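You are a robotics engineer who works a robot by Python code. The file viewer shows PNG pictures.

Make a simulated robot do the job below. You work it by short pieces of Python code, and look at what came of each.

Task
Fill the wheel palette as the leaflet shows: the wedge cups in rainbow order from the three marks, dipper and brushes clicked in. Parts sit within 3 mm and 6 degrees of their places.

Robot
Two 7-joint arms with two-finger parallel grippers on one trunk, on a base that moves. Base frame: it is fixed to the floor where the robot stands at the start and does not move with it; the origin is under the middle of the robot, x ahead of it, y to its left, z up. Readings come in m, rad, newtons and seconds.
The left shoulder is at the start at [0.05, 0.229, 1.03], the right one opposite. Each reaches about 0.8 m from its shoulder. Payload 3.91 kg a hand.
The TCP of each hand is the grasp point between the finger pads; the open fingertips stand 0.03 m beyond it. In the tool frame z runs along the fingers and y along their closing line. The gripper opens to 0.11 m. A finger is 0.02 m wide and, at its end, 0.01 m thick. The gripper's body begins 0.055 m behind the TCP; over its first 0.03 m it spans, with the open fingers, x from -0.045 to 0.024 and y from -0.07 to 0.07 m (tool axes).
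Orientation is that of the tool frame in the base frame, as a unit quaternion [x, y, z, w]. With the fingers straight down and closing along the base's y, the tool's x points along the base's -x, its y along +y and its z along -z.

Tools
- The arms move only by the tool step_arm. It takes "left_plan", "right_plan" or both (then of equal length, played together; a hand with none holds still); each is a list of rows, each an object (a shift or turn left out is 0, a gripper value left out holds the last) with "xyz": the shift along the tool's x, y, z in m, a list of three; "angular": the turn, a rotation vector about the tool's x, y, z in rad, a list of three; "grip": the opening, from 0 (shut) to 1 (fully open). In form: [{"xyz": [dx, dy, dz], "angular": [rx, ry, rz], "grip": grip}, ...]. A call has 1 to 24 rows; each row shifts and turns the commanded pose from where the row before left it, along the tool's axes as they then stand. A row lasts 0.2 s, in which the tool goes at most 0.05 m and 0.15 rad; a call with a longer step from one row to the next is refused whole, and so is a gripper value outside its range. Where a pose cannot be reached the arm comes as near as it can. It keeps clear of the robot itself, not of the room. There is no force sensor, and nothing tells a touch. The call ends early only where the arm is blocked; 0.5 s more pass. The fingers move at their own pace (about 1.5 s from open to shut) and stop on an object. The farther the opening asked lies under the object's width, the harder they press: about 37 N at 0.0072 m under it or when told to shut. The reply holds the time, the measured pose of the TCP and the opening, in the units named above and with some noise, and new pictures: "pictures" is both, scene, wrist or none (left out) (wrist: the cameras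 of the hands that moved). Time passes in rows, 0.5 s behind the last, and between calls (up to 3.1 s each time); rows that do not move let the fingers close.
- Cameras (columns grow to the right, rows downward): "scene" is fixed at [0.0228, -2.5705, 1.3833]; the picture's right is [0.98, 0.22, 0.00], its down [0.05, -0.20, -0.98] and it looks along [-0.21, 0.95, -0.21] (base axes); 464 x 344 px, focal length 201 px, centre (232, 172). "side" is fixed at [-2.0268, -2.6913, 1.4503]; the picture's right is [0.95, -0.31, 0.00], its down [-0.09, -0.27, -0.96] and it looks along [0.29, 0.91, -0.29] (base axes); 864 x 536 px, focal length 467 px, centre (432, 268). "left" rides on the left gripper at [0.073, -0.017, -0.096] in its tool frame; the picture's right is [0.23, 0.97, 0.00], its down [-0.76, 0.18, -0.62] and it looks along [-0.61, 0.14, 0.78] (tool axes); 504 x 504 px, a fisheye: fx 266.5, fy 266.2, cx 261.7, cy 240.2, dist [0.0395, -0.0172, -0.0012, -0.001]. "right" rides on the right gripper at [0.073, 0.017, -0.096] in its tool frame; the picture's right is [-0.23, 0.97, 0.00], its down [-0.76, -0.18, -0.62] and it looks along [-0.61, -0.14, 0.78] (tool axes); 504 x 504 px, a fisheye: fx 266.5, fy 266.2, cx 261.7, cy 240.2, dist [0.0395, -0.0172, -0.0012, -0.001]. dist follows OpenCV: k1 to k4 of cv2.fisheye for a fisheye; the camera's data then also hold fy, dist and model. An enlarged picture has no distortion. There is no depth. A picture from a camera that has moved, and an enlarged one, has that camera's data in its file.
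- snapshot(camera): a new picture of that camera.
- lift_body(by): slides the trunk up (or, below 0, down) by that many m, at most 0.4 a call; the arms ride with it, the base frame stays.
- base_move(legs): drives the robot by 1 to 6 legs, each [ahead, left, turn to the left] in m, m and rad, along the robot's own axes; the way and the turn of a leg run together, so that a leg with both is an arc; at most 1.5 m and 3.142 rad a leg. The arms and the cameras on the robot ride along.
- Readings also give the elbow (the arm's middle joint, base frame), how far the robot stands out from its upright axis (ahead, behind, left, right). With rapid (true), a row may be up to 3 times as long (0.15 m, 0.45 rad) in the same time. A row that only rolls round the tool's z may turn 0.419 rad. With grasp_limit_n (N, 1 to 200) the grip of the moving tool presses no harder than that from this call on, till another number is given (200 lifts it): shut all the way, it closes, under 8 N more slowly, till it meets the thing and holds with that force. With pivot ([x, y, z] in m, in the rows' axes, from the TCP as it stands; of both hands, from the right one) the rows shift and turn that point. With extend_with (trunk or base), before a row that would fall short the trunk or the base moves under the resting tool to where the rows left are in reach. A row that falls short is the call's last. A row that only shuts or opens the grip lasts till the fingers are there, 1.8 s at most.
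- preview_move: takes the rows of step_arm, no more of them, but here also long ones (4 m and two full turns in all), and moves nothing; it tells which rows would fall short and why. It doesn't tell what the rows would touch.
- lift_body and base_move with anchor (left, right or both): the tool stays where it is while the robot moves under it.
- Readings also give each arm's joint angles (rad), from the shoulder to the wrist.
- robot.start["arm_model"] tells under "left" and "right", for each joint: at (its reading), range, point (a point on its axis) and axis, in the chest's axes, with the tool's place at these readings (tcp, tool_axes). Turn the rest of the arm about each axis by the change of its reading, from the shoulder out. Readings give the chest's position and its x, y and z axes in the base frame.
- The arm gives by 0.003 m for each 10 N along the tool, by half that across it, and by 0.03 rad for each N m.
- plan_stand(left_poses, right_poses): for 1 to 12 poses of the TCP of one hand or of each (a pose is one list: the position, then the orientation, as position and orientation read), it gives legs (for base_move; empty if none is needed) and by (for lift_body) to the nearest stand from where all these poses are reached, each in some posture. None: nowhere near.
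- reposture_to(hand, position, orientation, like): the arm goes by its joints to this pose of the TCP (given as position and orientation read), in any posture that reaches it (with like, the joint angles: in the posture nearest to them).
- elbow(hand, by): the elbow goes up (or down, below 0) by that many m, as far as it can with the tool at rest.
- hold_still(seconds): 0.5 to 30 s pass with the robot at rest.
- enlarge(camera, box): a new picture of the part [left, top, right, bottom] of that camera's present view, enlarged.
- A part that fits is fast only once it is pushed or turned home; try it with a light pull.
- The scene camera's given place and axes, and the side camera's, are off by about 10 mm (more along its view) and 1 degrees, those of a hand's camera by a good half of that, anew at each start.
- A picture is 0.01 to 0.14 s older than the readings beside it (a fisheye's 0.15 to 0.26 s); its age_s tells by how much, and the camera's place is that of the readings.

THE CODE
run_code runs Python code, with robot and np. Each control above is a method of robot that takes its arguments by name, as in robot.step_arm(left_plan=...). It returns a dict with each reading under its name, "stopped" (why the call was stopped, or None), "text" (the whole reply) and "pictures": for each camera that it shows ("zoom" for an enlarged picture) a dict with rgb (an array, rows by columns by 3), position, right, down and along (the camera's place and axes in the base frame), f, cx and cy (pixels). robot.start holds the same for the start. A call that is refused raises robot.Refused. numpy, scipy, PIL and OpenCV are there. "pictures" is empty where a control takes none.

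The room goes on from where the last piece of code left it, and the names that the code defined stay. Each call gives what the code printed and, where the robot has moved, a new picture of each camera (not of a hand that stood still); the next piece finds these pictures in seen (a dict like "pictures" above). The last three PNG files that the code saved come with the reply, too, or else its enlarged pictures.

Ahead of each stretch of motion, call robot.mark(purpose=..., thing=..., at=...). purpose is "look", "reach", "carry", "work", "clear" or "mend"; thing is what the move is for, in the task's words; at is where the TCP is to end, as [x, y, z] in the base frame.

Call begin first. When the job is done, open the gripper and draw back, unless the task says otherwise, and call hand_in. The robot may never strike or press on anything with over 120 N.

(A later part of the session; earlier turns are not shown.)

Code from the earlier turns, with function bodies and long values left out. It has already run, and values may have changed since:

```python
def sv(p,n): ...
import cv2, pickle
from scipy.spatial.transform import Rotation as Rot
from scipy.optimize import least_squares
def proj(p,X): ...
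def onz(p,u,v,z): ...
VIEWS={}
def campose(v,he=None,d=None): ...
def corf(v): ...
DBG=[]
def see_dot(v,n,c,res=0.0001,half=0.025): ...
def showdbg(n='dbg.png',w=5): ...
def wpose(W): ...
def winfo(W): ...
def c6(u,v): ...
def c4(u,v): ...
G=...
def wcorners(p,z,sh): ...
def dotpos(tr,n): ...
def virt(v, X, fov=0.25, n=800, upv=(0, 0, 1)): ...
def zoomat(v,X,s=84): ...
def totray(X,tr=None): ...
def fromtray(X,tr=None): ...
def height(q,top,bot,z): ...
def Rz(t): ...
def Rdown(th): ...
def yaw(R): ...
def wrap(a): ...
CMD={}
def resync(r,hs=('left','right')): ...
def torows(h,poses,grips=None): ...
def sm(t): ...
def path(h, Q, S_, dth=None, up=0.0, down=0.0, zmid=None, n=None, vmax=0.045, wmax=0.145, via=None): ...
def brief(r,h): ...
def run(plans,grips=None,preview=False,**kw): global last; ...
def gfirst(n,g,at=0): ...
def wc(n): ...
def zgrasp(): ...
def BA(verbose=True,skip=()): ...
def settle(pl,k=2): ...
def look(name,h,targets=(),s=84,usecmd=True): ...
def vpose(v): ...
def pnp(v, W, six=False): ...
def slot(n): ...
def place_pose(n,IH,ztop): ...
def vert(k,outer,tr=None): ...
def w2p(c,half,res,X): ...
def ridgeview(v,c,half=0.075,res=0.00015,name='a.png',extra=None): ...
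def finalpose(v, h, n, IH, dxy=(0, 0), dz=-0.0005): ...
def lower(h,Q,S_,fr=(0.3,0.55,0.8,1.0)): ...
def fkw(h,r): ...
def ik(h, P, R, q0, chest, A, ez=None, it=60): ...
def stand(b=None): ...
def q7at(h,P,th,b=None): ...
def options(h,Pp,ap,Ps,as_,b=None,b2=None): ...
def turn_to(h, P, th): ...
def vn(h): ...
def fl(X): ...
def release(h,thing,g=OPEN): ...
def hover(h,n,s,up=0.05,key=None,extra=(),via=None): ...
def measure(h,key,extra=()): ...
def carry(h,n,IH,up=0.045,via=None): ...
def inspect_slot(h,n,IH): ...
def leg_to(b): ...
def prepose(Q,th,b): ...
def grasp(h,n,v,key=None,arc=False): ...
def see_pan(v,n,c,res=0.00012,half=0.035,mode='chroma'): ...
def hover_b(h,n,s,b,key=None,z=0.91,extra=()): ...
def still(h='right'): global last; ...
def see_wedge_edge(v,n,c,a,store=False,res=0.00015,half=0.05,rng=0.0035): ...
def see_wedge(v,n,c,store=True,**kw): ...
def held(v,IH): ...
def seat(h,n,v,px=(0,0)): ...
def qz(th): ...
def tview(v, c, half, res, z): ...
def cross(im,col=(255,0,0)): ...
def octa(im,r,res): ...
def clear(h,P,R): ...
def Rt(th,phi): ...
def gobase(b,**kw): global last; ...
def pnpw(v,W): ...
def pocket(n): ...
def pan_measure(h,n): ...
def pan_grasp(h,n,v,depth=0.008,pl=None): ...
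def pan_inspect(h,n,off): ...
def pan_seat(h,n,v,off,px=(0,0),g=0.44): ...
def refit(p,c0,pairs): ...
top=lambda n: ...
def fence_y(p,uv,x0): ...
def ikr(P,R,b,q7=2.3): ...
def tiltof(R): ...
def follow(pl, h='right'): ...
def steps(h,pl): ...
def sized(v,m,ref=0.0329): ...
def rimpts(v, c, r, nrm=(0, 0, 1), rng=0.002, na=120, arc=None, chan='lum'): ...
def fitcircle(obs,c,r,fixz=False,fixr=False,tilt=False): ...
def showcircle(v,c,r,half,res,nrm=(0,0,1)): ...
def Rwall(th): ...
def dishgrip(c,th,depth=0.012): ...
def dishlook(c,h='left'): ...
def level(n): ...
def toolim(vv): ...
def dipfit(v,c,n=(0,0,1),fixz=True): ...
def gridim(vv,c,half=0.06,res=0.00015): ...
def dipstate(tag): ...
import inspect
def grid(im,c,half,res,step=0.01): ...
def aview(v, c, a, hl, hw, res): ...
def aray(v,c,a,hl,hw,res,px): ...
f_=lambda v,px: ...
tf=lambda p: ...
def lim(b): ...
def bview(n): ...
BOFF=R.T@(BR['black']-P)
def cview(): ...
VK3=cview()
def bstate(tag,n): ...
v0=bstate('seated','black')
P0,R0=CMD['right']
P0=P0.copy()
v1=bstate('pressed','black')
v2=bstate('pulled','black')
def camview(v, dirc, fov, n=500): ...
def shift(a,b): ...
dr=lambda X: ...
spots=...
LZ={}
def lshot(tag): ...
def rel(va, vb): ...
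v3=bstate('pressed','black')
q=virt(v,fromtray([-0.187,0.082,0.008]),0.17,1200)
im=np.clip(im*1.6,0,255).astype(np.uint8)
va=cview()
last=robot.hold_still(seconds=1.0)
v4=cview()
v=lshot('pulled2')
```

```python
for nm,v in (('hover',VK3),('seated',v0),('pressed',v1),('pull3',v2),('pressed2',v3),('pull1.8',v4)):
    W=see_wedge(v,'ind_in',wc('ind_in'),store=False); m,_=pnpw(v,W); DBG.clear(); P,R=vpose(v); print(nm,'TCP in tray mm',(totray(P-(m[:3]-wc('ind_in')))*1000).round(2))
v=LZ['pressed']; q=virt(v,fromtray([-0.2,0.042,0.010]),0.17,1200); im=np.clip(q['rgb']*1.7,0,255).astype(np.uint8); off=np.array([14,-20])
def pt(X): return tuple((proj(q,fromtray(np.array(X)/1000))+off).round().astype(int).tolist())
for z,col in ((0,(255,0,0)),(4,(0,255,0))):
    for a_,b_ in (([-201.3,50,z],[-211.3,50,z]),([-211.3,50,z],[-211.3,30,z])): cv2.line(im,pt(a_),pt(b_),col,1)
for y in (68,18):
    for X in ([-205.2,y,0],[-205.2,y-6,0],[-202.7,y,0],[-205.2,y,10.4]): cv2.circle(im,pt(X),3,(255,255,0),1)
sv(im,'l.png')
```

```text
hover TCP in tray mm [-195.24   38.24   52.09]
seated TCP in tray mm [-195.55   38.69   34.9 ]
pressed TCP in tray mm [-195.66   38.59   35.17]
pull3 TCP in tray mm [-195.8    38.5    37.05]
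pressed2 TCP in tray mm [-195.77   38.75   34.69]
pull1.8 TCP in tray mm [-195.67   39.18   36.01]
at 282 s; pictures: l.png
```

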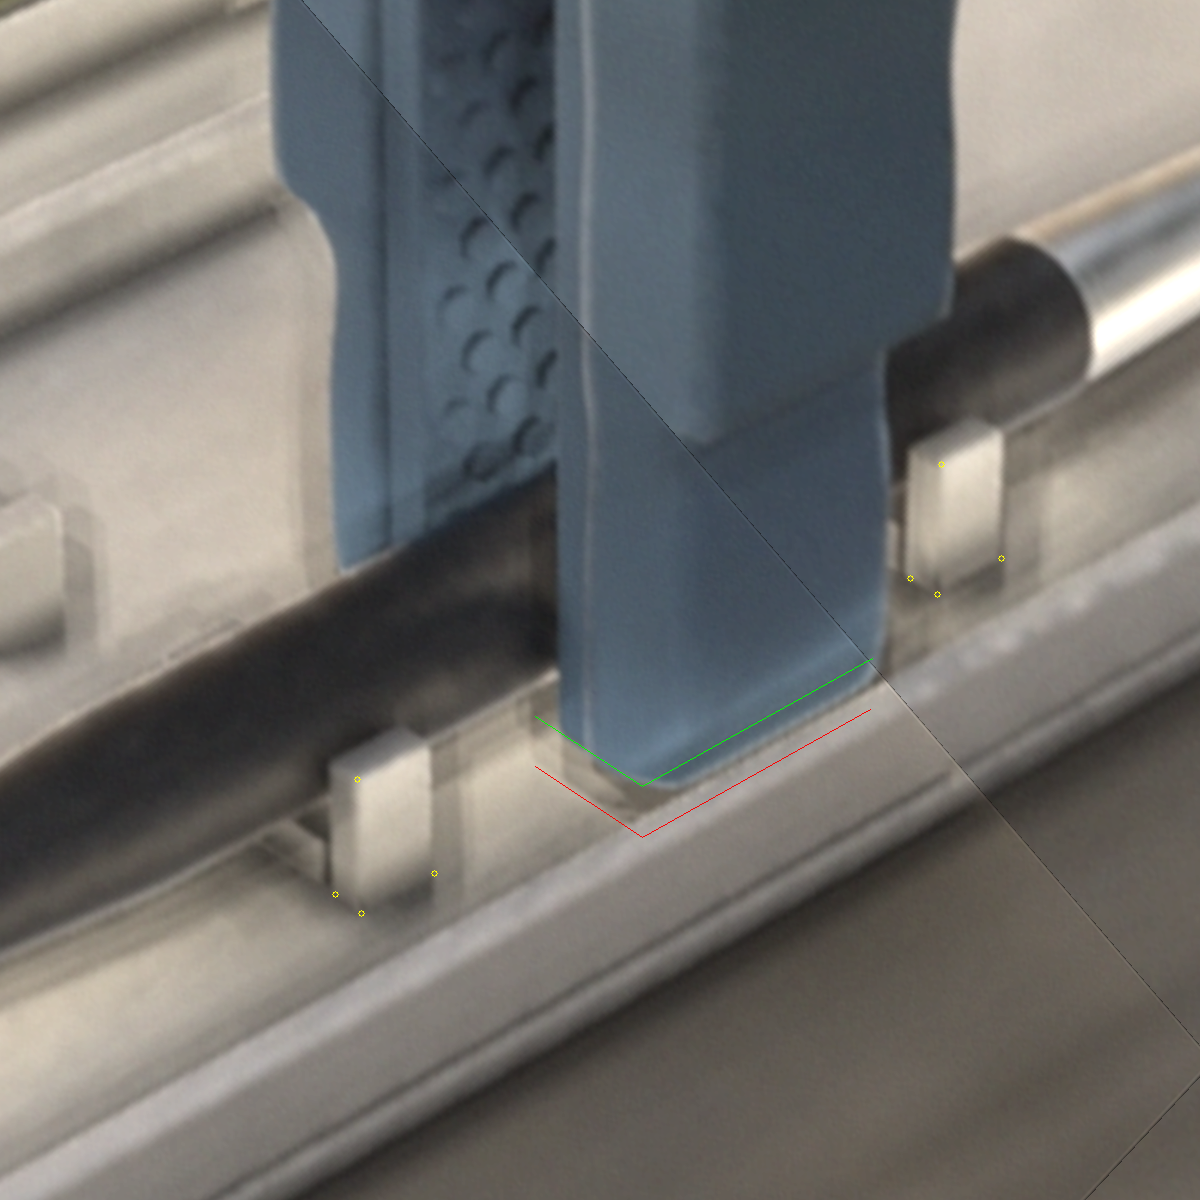

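```python
v=LZ['pressed']; o=totray(campose(v)[0]); print('camera in tray',o)
# cross-section picture: plane y=68 mm (the clips' left faces); columns = tray x, rows = height
def xsec(v,y,x0,x1,z0,z1,res):
    Xg,Zg=np.meshgrid(np.arange(x1,x0,-res),np.arange(z1,z0,-res)); Gd=fromtray(np.stack([Xg,np.full(Xg.shape,y),Zg],-1)); out=np.zeros(Xg.shape+(3,),np.uint8); best=np.full(Xg.shape,-1.); cf=corf(v)
    for p in v['pics']:
        uv=proj(cf(p),Gd).astype(np.float32); H,W=p['rgb'].shape[:2]
        m=np.minimum(np.minimum(uv[...,0],W-1-uv[...,0]),np.minimum(uv[...,1],H-1-uv[...,1])); m=np.where(m>0,0.01,-1) if p.get('model')=='fisheye' else np.where(m>0,m+p['f'],-1); s=(m>best)&(m>0)
        if s.any(): im=cv2.remap(p['rgb'],uv[...,0]-.5,uv[...,1]-.5,cv2.INTER_CUBIC); out[s]=im[s]; best[s]=m[s]
    return np.clip(out*1.7,0,255).astype(np.uint8)
res=0.00005
def xs(v):
    im=xsec(v,0.068,-0.212,-0.147,-0.004,0.026,res)
    for x in range(-210,-147,5): c_=int((-0.147-x/1000)/res); cv2.line(im,(c_,0),(c_,10),(255,0,0),1); cv2.putText(im,str(x),(c_-15,22),0,0.4,(255,0,0),1)
    for z in range(-2,26,2): r_=int((0.026-z/1000)/res); cv2.line(im,(0,r_),(10,r_),(255,0,0),1); cv2.putText(im,str(z),(12,r_+4),0,0.4,(255,0,0),1)
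    return im
sv(np.vstack([xs(LZ['pressed']),xs(LZ['pulled'])]),'x.png')
```

```text
camera in tray [-0.468   0.2877  0.2701]
at 282 s; pictures: x.png
```

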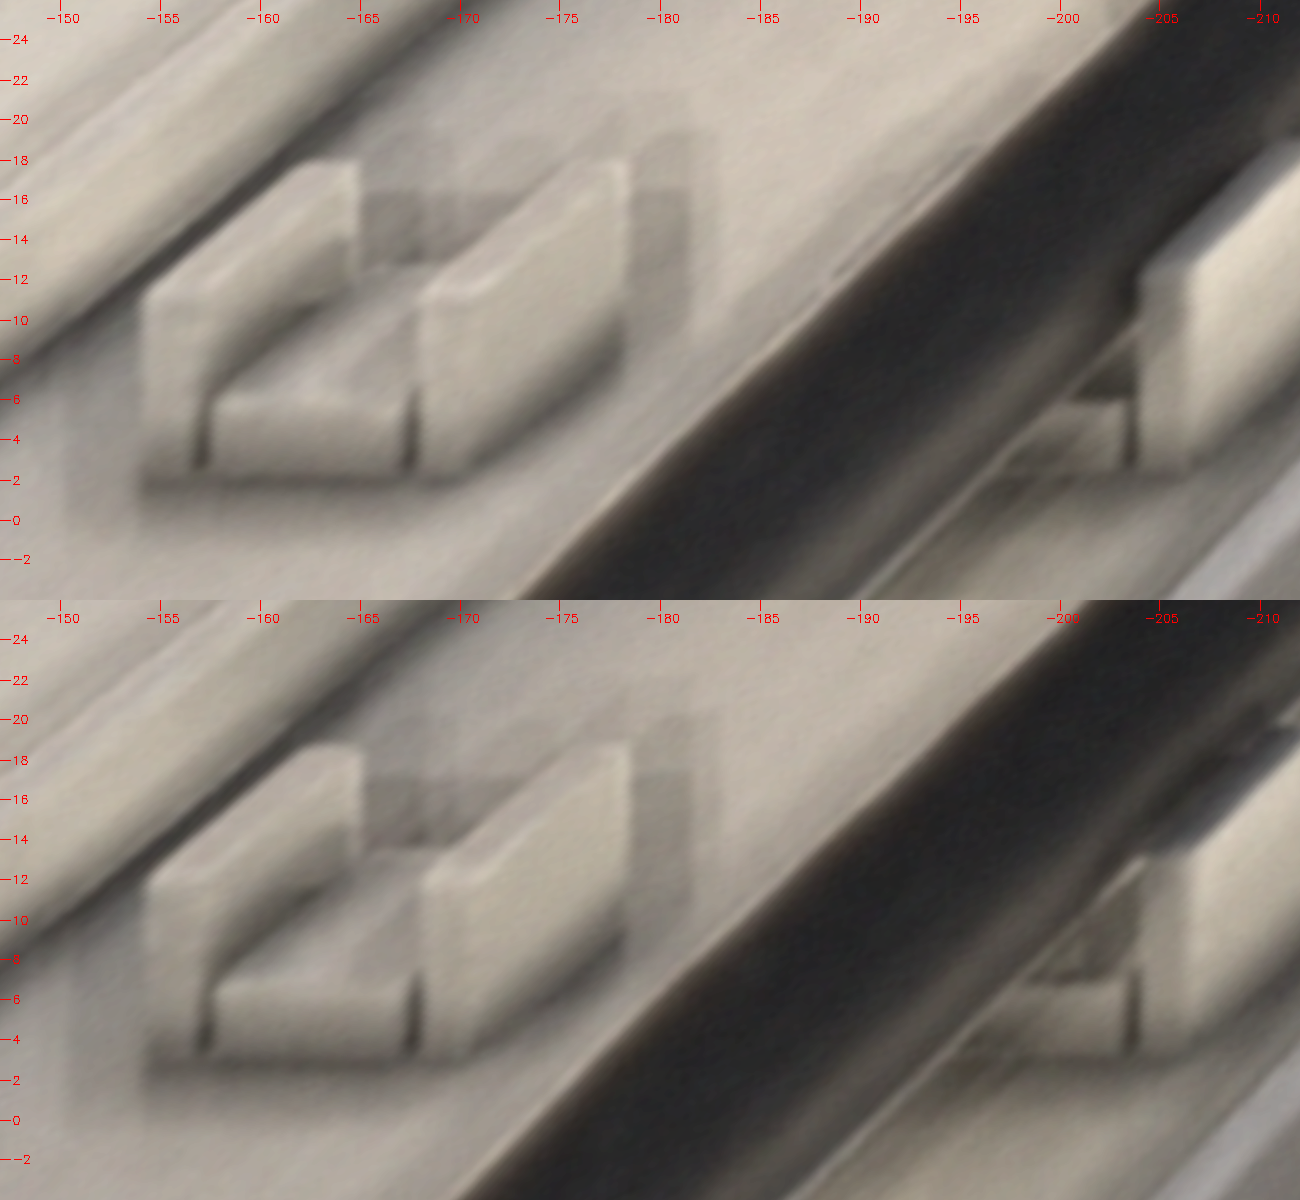

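```python
def qview():
    P,R=CMD['right']
    return look(vn('right'),'right',[spots['red clip L'],spots['red clip R'],spots['tray corner'],spots['wedge'],P+R@(BOFF+[0.074,0,0])],90)
def goz(zs,wait=0.6):
    global last
    rows=torows('right',[(P0+[0,0,z],R0) for z in zs]); last=robot.step_arm(right_plan=rows); assert not last['stopped'],last['text']; CMD['right']=(P0+[0,0,zs[-1]],R0)
    last=robot.hold_still(seconds=wait); print('cmd',zs[-1]*1000,'z',last['right_position'][2],end='  '); v=qview(); return v,rel(v3,v)
robot.mark(purpose='mend',thing='black brush',at=fl(P0+[0,0,-0.005]))
goz([-0.001,-0.005])
for z in (0.0005,0.0011,0.0014):
    v,t=goz([-0.001,z] if z<0.001 else [z])
    if t[2]>0.2: break
```

```text
cmd -5.0 z 0.8563  hand vs tray mm [0.04 0.34 0.26] brush end in hand [-0.    0.08]
cmd 0.5 z 0.8565  hand vs tray mm [0.05 0.05 0.31] brush end in hand [-0.02  0.06]
at 284 s; pictures: scene, side, 986_zoom.png, 987_zoom.png, 988_zoom.png
```

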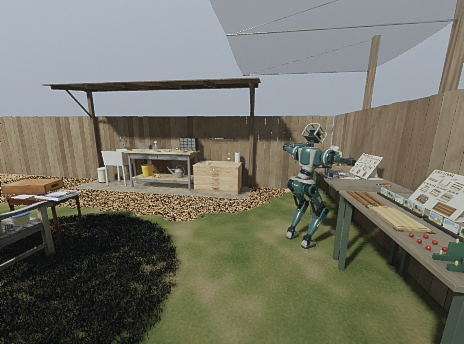

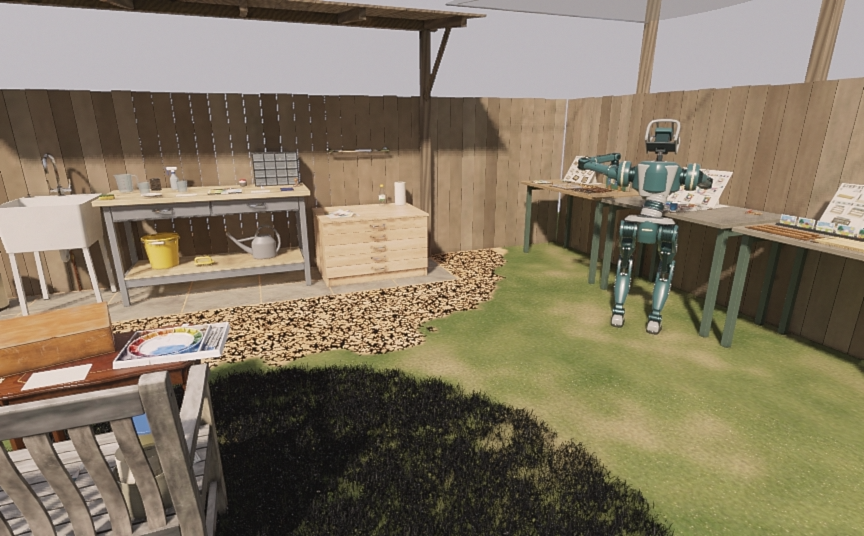

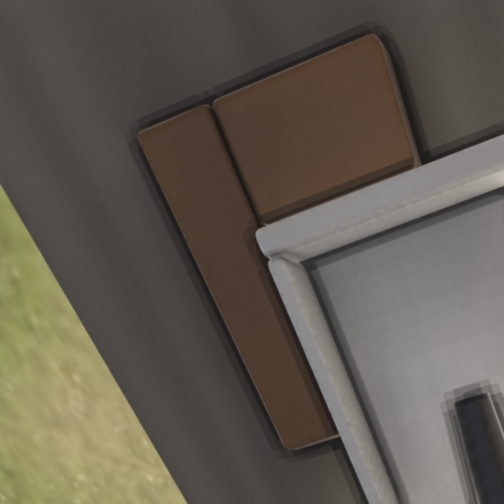

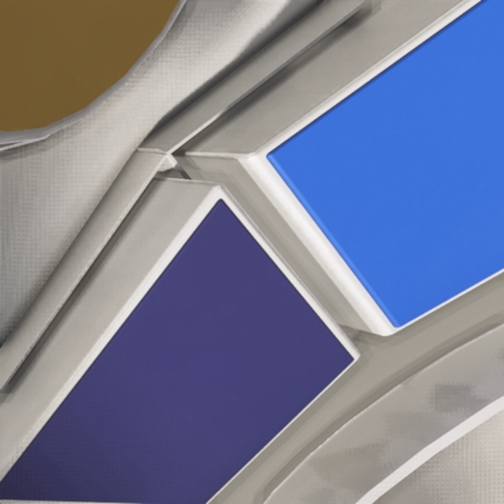

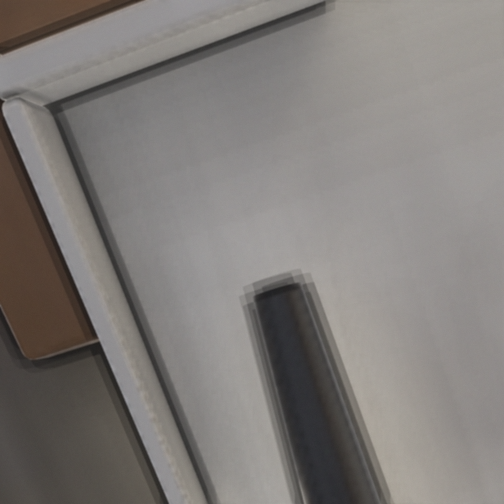

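```python
v3=v
for z in (0.0012,0.0016):
    v,t=goz([z])
    if t[2]>0.2: break
```

```text
cmd 1.2 z 0.8565  hand vs tray mm [-0.01 -0.   -0.06] brush end in hand [-0.  0.]
cmd 1.6 z 0.8587  hand vs tray mm [-0.11  0.13  0.06] brush end in hand [0.   0.02]
at 286 s; pictures: scene, side, 1003_zoom.png, 1004_zoom.png, 1005_zoom.png
```

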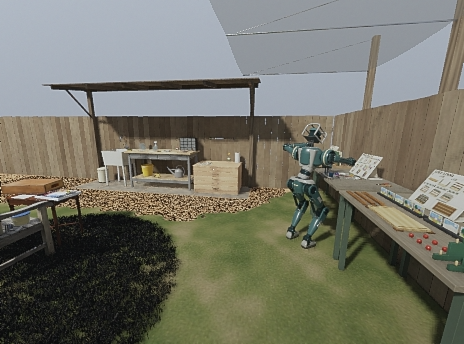

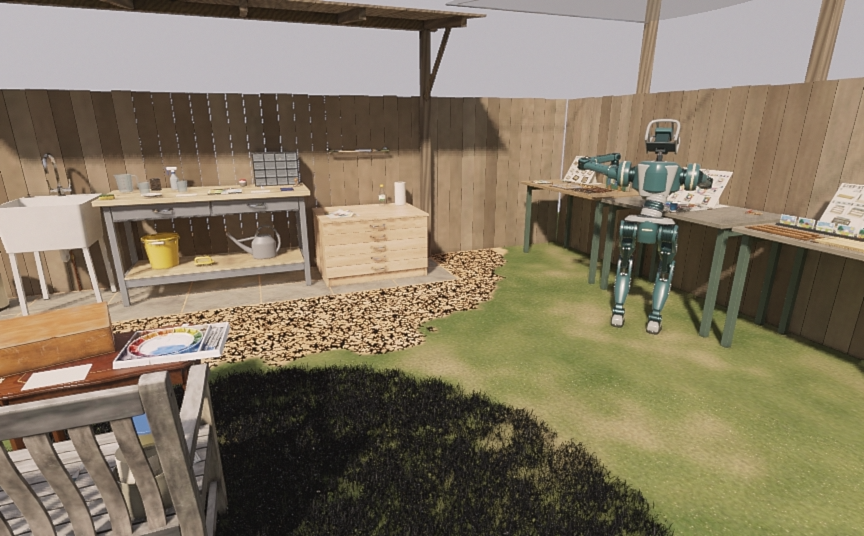

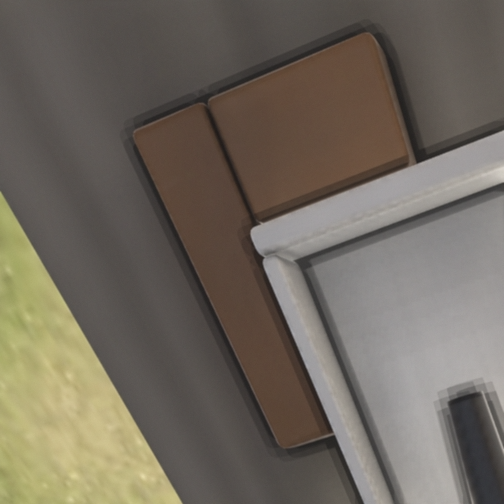

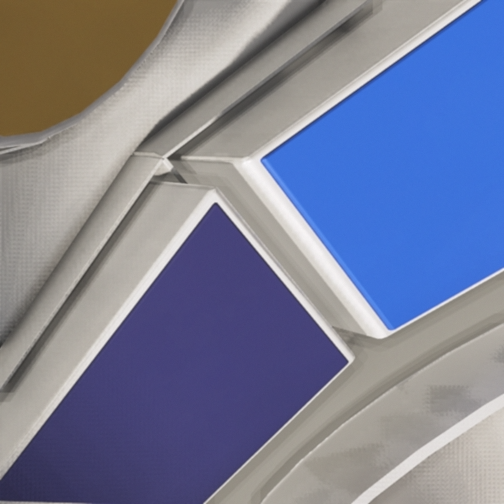

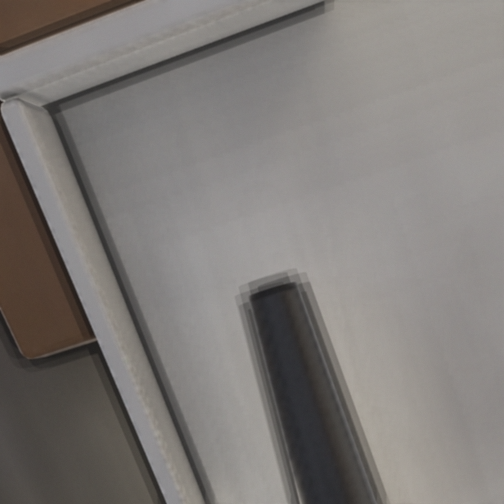

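```python
robot.mark(purpose='work',thing='black brush',at=fl(P0+[0,0,0.003]))
for z in (0.0022,0.003):
    v,t=goz([z],0.8)
    if t[2]>0.3: break
vl=lshot('pull3'); sv(np.vstack([xs(LZ['pressed']),xs(vl)]),'x.png')
```

```text
cmd 2.2 z 0.8587  hand vs tray mm [-0.18  0.31  0.41] brush end in hand [0.01 0.02]
at 288 s; pictures: scene, side, x.png
```

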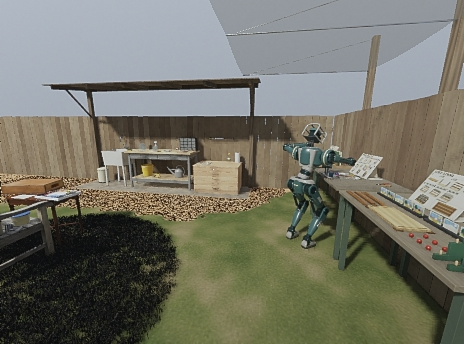

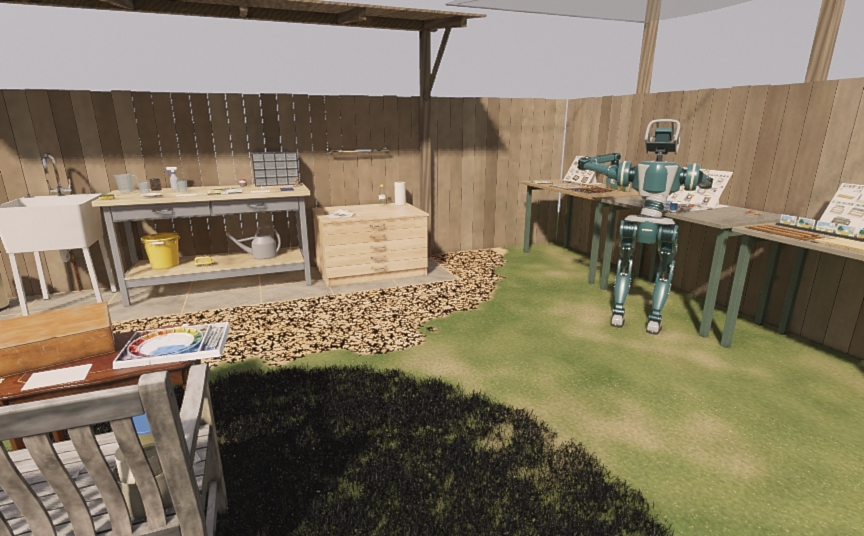

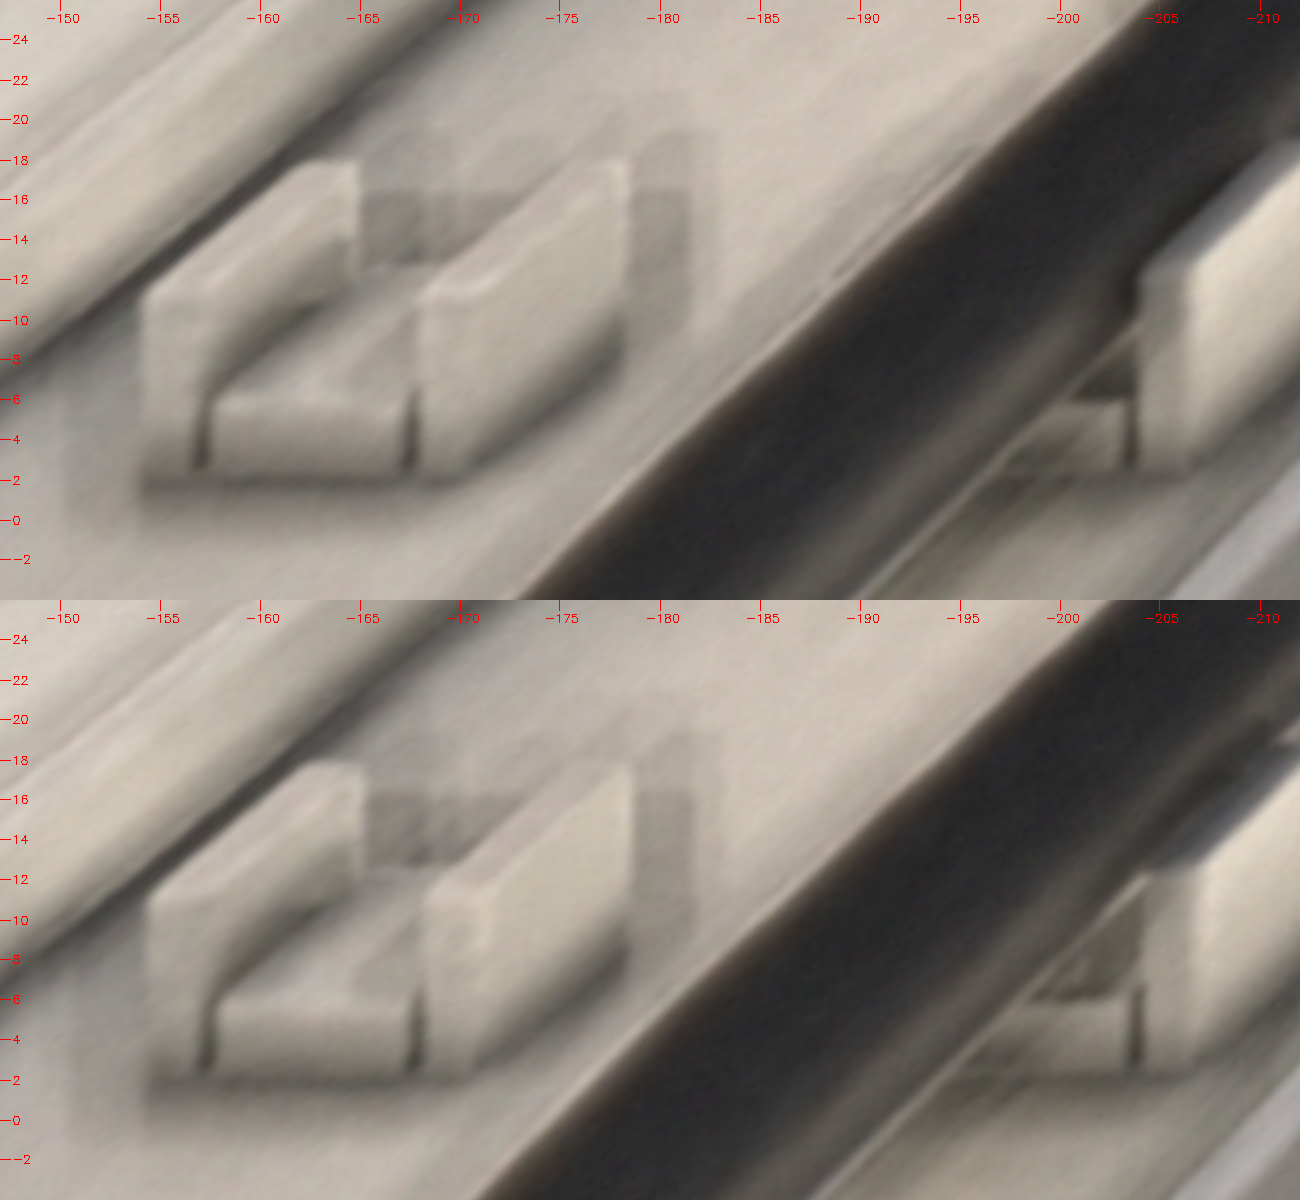

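```python
names=[k for k in VIEWS if VIEWS[k]['h']=='right'][-14:]
for k in names:
    v=VIEWS[k]; print(k,v['r']['time_s'],v['r']['right_position'],len(v['pics']),v['pics'][0].get('age_s'),v['r']['right_joint angles'],v['r']['chest position'])
def fishmotion(va,vb):
    # motion of the hand against the tray from the two plain fisheye pictures
    ga,gb=[cv2.cvtColor(v['pics'][0]['rgb'],cv2.COLOR_RGB2GRAY) for v in (va,vb)]
    m=np.zeros_like(ga); m[10:250,290:480]=255; m[5:90,110:190]=255; m[150:290,170:305]=0
    p=cv2.goodFeaturesToTrack(ga,150,0.02,6,mask=m); p2,st,_=cv2.calcOpticalFlowPyrLK(ga,gb,p,None,winSize=(15,15),maxLevel=1)
    p=p[st[:,0]==1,0]+.5; p2=p2[st[:,0]==1,0]+.5; q=corf(va)(va['pics'][0]); o,Rc=campose(va)
    X=np.array([onz(q,u,0.835) for u in p]); T=vpose(va)[0]+vpose(va)[1]@BOFF
    def f(x):
        Y=(X-T-x[3:])@Rot.from_rotvec(x[:3]).as_matrix()+T; return (proj(q,Y)-p2).ravel()
    s=least_squares(f,np.zeros(6),loss='soft_l1',f_scale=0.15); return s.x*1000,np.median(np.abs(s.fun)),len(p)
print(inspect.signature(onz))
for k in names:
    x,e,n=fishmotion(v0,VIEWS[k]); print(k,VIEWS[k]['r']['time_s'],'rot',x[:3].round(1),'t',x[3:].round(2),round(e,2),n)
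```

```text
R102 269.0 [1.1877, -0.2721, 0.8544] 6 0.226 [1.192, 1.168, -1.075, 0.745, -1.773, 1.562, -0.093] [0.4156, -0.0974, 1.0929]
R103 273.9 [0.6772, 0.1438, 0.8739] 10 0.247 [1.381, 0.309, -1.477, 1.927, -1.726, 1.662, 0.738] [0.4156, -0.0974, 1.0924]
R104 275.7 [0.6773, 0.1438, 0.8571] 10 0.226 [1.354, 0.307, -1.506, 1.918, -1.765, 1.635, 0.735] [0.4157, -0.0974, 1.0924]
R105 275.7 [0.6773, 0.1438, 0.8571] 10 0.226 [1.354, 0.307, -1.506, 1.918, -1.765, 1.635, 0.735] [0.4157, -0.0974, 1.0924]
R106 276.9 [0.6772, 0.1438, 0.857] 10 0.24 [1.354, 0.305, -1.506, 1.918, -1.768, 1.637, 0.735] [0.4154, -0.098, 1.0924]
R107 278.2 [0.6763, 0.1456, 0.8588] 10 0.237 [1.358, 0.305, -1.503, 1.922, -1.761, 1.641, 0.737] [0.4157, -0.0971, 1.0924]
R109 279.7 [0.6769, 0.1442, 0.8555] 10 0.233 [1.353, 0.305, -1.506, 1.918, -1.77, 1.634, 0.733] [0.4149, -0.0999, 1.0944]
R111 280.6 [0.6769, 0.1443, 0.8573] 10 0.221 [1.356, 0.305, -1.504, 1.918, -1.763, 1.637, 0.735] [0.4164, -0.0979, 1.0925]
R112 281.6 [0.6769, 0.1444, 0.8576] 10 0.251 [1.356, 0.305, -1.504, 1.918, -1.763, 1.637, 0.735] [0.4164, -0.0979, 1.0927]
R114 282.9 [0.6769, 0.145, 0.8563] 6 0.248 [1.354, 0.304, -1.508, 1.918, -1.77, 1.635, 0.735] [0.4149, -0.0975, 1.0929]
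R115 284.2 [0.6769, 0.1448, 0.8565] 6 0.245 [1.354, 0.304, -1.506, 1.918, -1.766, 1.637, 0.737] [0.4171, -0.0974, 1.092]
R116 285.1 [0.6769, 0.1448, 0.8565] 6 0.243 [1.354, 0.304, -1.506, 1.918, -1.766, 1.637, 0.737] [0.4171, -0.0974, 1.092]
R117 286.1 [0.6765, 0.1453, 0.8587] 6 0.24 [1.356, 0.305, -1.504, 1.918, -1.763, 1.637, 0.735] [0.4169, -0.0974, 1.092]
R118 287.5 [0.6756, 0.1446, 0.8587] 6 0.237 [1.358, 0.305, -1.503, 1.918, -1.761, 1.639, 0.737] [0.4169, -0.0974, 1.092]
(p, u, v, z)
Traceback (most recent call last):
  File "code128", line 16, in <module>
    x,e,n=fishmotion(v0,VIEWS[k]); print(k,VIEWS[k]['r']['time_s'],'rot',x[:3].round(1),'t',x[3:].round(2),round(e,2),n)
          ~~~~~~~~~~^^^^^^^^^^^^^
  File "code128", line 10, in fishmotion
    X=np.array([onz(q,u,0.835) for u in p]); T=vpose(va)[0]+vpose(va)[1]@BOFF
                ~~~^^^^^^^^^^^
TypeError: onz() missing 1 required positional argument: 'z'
at 288 s; pictures: none, as the robot has not moved
```

```python
def fishmotion(va,vb):
    ga,gb=[cv2.cvtColor(v['pics'][0]['rgb'],cv2.COLOR_RGB2GRAY) for v in (va,vb)]
    m=np.zeros_like(ga); m[10:245,285:480]=255; m[5:90,110:185]=255; m[150:290,170:305]=0
    p=cv2.goodFeaturesToTrack(ga,150,0.02,6,mask=m); p2,st,_=cv2.calcOpticalFlowPyrLK(ga,gb,p,None,winSize=(15,15),maxLevel=1)
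    p=p[st[:,0]==1,0]+.5; p2=p2[st[:,0]==1,0]+.5; q=corf(va)(va['pics'][0])
    X=np.array([onz(q,u[0],u[1],0.835) for u in p]); T=vpose(va)[0]+vpose(va)[1]@BOFF
    def f(x):
        Y=(X-T-x[3:])@Rot.from_rotvec(x[:3]).as_matrix()+T; return (proj(q,Y)-p2).ravel()
    s=least_squares(f,np.zeros(6),loss='soft_l1',f_scale=0.15); return s.x*1000,np.median(np.abs(s.fun)),len(p)
cm=[0,0,-6,3,-8,1.8,1.8,-5,0.5,1.2,1.6,2.2]
for k,c_ in zip(names[2:],cm):
    x,e,n=fishmotion(v0,VIEWS[k]); print(k,'cmd',c_,'rot',x[:3].round(1),'t',x[3:].round(2),round(e,2),n)
def ledge(v):
    # brush's upper outline against the red clip in the left camera's cross-section picture (mm of height)
    im=xsec(v,0.068,-0.212,-0.147,-0.004,0.026,res); g=cv2.GaussianBlur(cv2.cvtColor(im,cv2.COLOR_RGB2GRAY).astype(np.float32),(0,0),2)
    ref=xsec(LZ['pressed'],0.068,-0.212,-0.147,-0.004,0.026,res); s=shift(ref[130:520,100:500],im[130:520,100:500])
    e=[np.argmin(np.diff(g[r,450:1150]))+450+(r-300)*1.02 for r in range(420,590,10)]
    return (-(np.median(e)-s[0])/1.02-s[1]*-1)*res*1000
b0=ledge(LZ['pressed']); print({k:round(ledge(v)-b0,2) for k,v in LZ.items()})
```

```text
R104 cmd 0 rot [-0.2  1.9  0.2] t [ 0.12 -0.07  0.17] 0.24 75
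R105 cmd 0 rot [ 0.  0. -0.] t [-0. -0. -0.] 0.0 75
R106 cmd -6 rot [-0.5  0.9  0.4] t [ 0.16 -0.08  0.32] 0.28 75
R107 cmd 3 rot [-4.6 11.   2.1] t [ 0.47 -0.46  2.99] 1.66 75
R109 cmd -8 rot [ 2.8 -0.5  1.5] t [-0.04  0.2  -0.19] 0.26 75
R111 cmd 1.8 rot [1.4 1.9 1.3] t [-0.01  0.33 -0.  ] 0.57 75
R112 cmd 1.8 rot [-1.2  4.1  0.2] t [0.06 0.31 1.25] 0.57 75
R114 cmd -5 rot [ 3.2 -2.7  0.5] t [-0.18  0.58 -0.34] 0.21 75
R115 cmd 0.5 rot [-1.5  7.   1.6] t [0.25 0.07 0.53] 1.32 75
R116 cmd 1.2 rot [0.6 3.7 1.4] t [0.16 0.13 0.28] 1.01 75
R117 cmd 1.6 rot [0.4 3.6 0.3] t [0.   0.25 1.  ] 0.42 75
R118 cmd 2.2 rot [-2.8  6.2  0.3] t [0.14 0.26 2.34] 0.47 75
{'pulled': np.float64(2.32), 'pressed': np.float64(0.0), 'pulled2': np.float64(1.36), 'pull3': np.float64(2.38)}
at 288 s; pictures: none, as the robot has not moved
```

```python
def goz(zs,wait=0.6,tag=None,off=np.zeros(3)):
    global last
    rows=torows('right',[(P0+off+[0,0,z],R0) for z in zs]); last=robot.step_arm(right_plan=rows); assert not last['stopped'],last['text']; CMD['right']=(P0+off+[0,0,zs[-1]],R0)
    last=robot.hold_still(seconds=wait); v=lshot(tag or 't%d'%len(LZ)); h=ledge(v)-b0
    print('cmd',zs[-1]*1000,'TCP',last['right_position'],'w',last['right_grip_width'],'chest',last['chest position'],'brush height mm',round(h,2)); return v,h
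robot.mark(purpose='mend',thing='black brush',at=fl(P0+[0,0,-0.013]))
va,h=goz([-0.001,-0.005,-0.009,-0.013])
robot.mark(purpose='work',thing='black brush',at=fl(P0+[0,0,0.0025]))
vb,h=goz([-0.008,-0.003,0.0005,0.0025],0.8)
sv(np.hstack([virt(v,fromtray([-0.1957,0.065,0.008]),0.24,640)['rgb'] for v in (va,vb)]),'l.png')
```

```text
cmd -13.0 TCP [0.6751, 0.1448, 0.8538] w 0.0108 chest [0.415, -0.0985, 1.0936] brush height mm 0.14
cmd 2.5 TCP [0.6769, 0.1442, 0.8575] w 0.0108 chest [0.4162, -0.0983, 1.0938] brush height mm 4.48
at 291 s; pictures: scene, side, l.png
```

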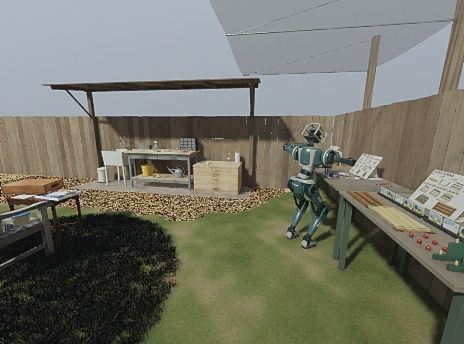

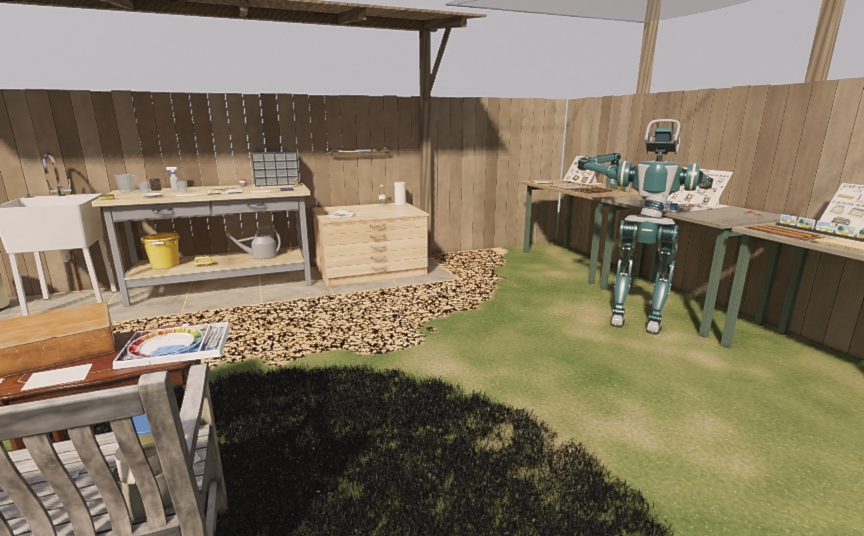

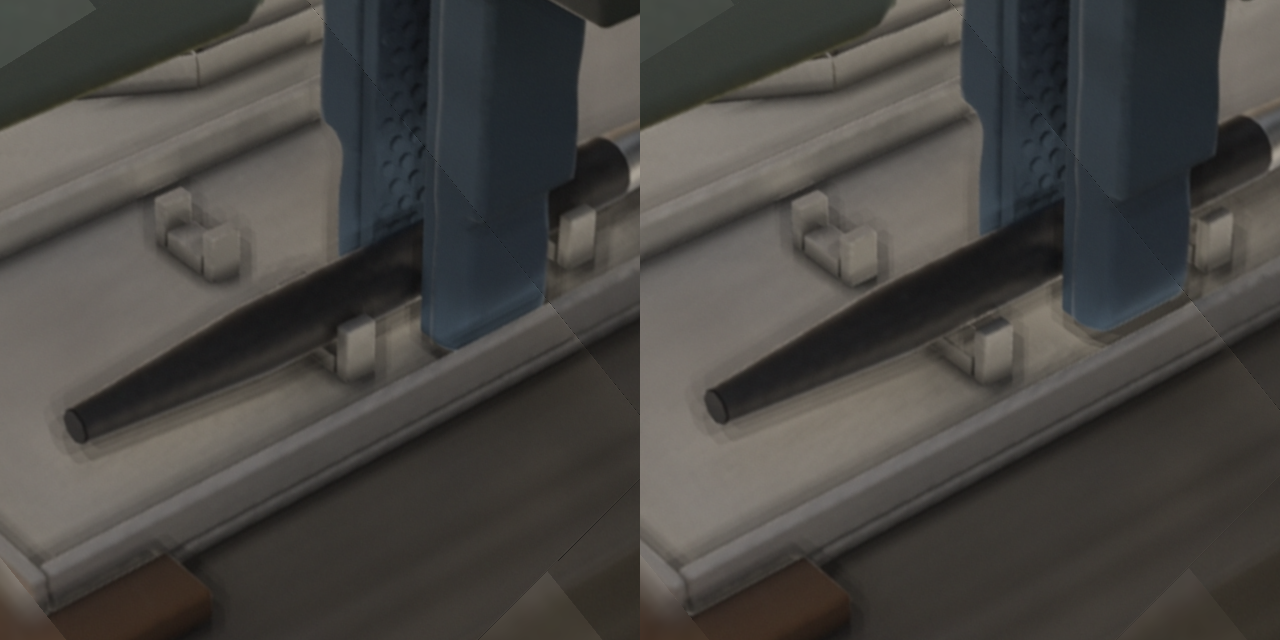

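```python
robot.mark(purpose='mend',thing='black brush',at=fl(P0+[0,0,0.001]))
run({'right':[(P0+[0,0,0.0],R0),(P0+[0,0,-0.0022],R0)]})
run({'right':[CMD['right']]},{'right':[0.135]})
vf,h=goz([0.001],0.5)
VF=cview(); c=(-0.19,0.045); sv(grid(tview(VF,c,0.08,0.00015,0.010),c,0.08,0.00015),'clips.png')
sv(virt(vf,fromtray([-0.1957,0.065,0.008]),0.24,800)['rgb'],'l.png')
```

```text
right t 291.7 P [0.6772 0.1451 0.8541] err mm [0.  0.4 0. ] rot mrad [3.5 0.2 0.5] w 0.0108 
   q [1.351, 0.307, -1.51, 1.92, -1.772, 1.634, 0.737] elb [0.8772, -0.0801, 1.0269] chest [0.4163, -0.0984, 1.0938] stop None
right t 292.3 P [0.6769 0.1451 0.8537] err mm [-0.3  0.4 -0.4] rot mrad [3.5 0.2 0.5] w 0.0149 
   q [1.349, 0.307, -1.51, 1.92, -1.773, 1.632, 0.737] elb [0.8741, -0.0824, 1.0275] chest [0.4161, -0.0984, 1.0938] stop None
cmd 1.0 TCP [0.6756, 0.1439, 0.8569] w 0.0144 chest [0.4162, -0.0983, 1.0938] brush height mm 0.11
at 293 s; pictures: scene, right, side, clips.png, l.png
```

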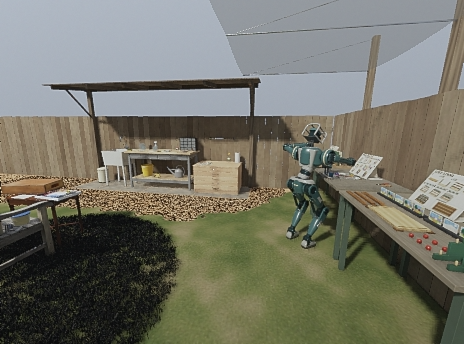

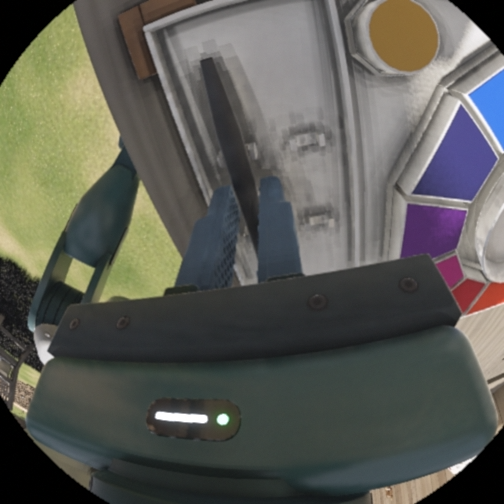

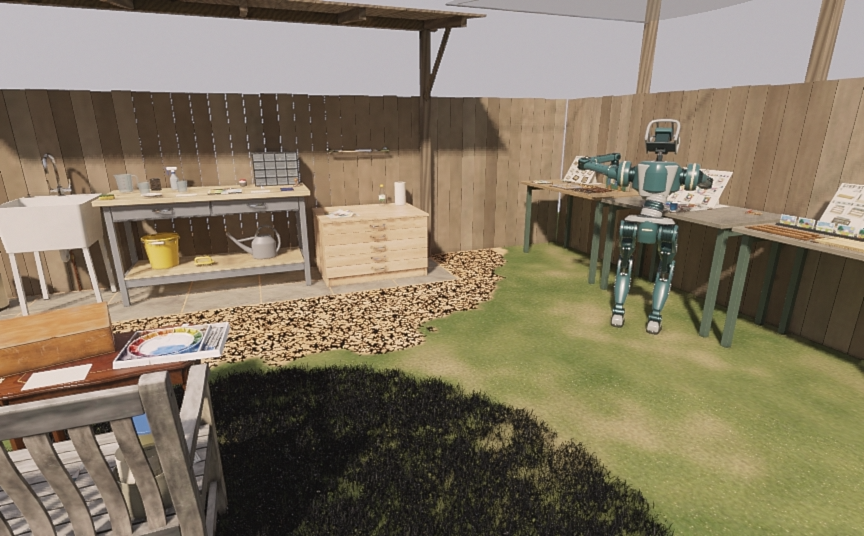

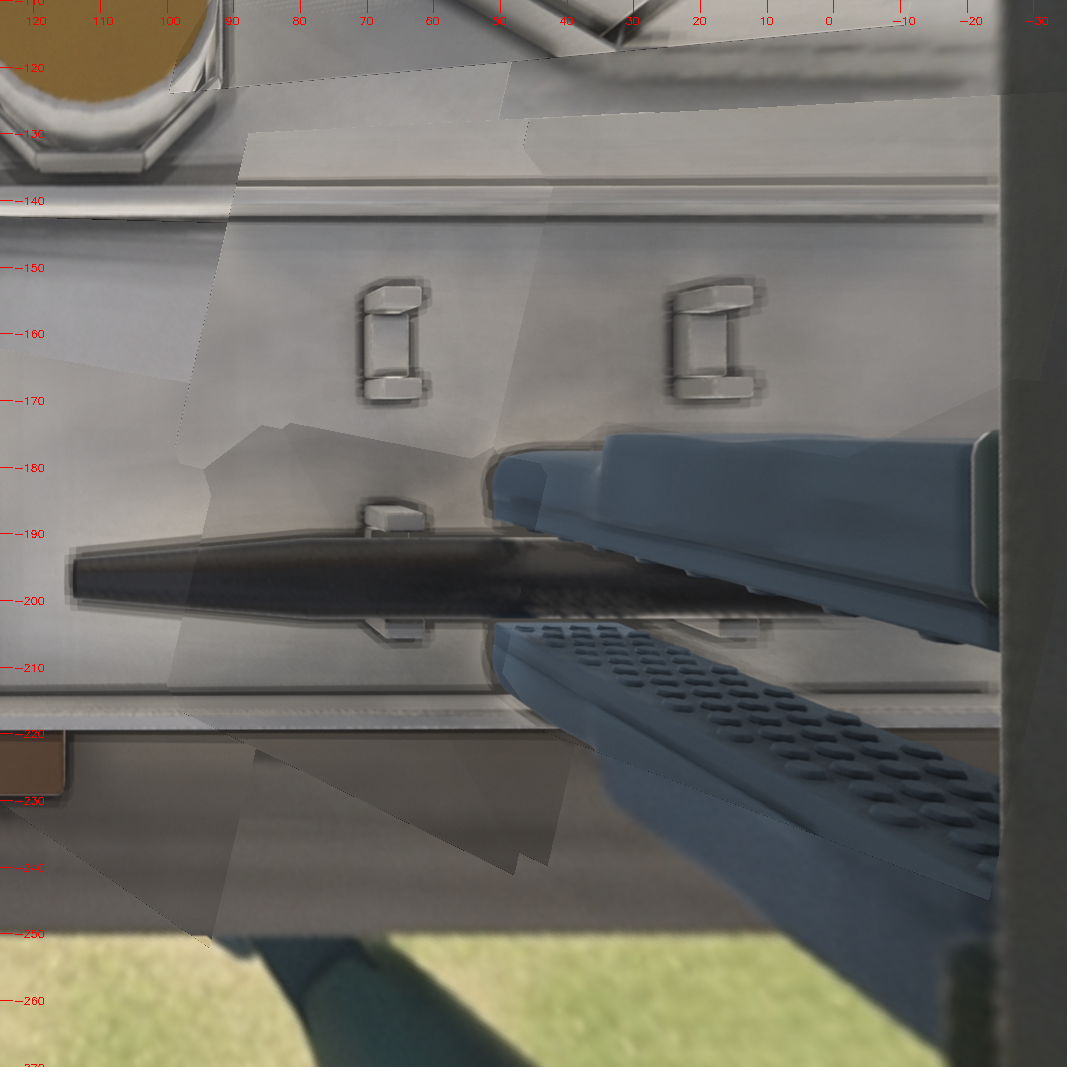

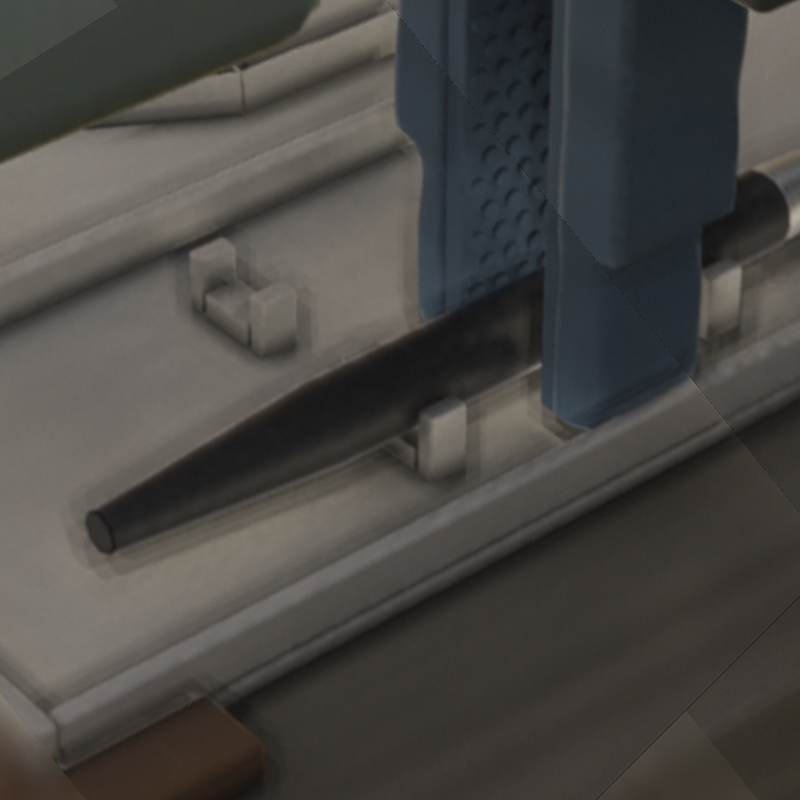

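```python
run({'right':[CMD['right']]},{'right':[0.0]},grasp_limit_n=35)
oy=Rz(G['tray'][2])@np.array([0.0002,0.0007,0]); P0=P0+oy
robot.mark(purpose='work',thing='black brush',at=fl(P0+[0,0,-0.005]))
va,h=goz([0.0015,-0.002,-0.005],0.5)
vb,h=goz([-0.002,0.0005],0.5)
last=robot.step_arm(right_plan=[{'grip':0.0},{'grip':0.0},{'grip':0.0}],grasp_limit_n=1.5); last=robot.hold_still(seconds=1.0); print('w',last['right_grip_width'])
vc,h=goz([0.002,0.0035],0.6)
sv(np.hstack([virt(v,fromtray([-0.1957,0.065,0.008]),0.24,640)['rgb'] for v in (vb,vc)]),'l.png')
```

```text
right t 293.9 P [0.6758 0.1439 0.8569] err mm [-1.4 -0.8 -0.4] rot mrad [3.5 0.2 0.5] w 0.0107 
   q [1.354, 0.305, -1.504, 1.922, -1.766, 1.637, 0.737] elb [0.8756, -0.0834, 1.0304] chest [0.4162, -0.0983, 1.0938] stop None
cmd -5.0 TCP [0.6768, 0.1447, 0.8566] w 0.0107 chest [0.416, -0.0973, 1.0942] brush height mm 0.17
cmd 0.5 TCP [0.6772, 0.1443, 0.8567] w 0.0107 chest [0.4163, -0.0968, 1.0941] brush height mm 0.58
w 0.0117
cmd 3.5 TCP [0.6774, 0.1458, 0.8586] w 0.0117 chest [0.4158, -0.0977, 1.0929] brush height mm 0.77
at 300 s; pictures: scene, right, side, l.png
```

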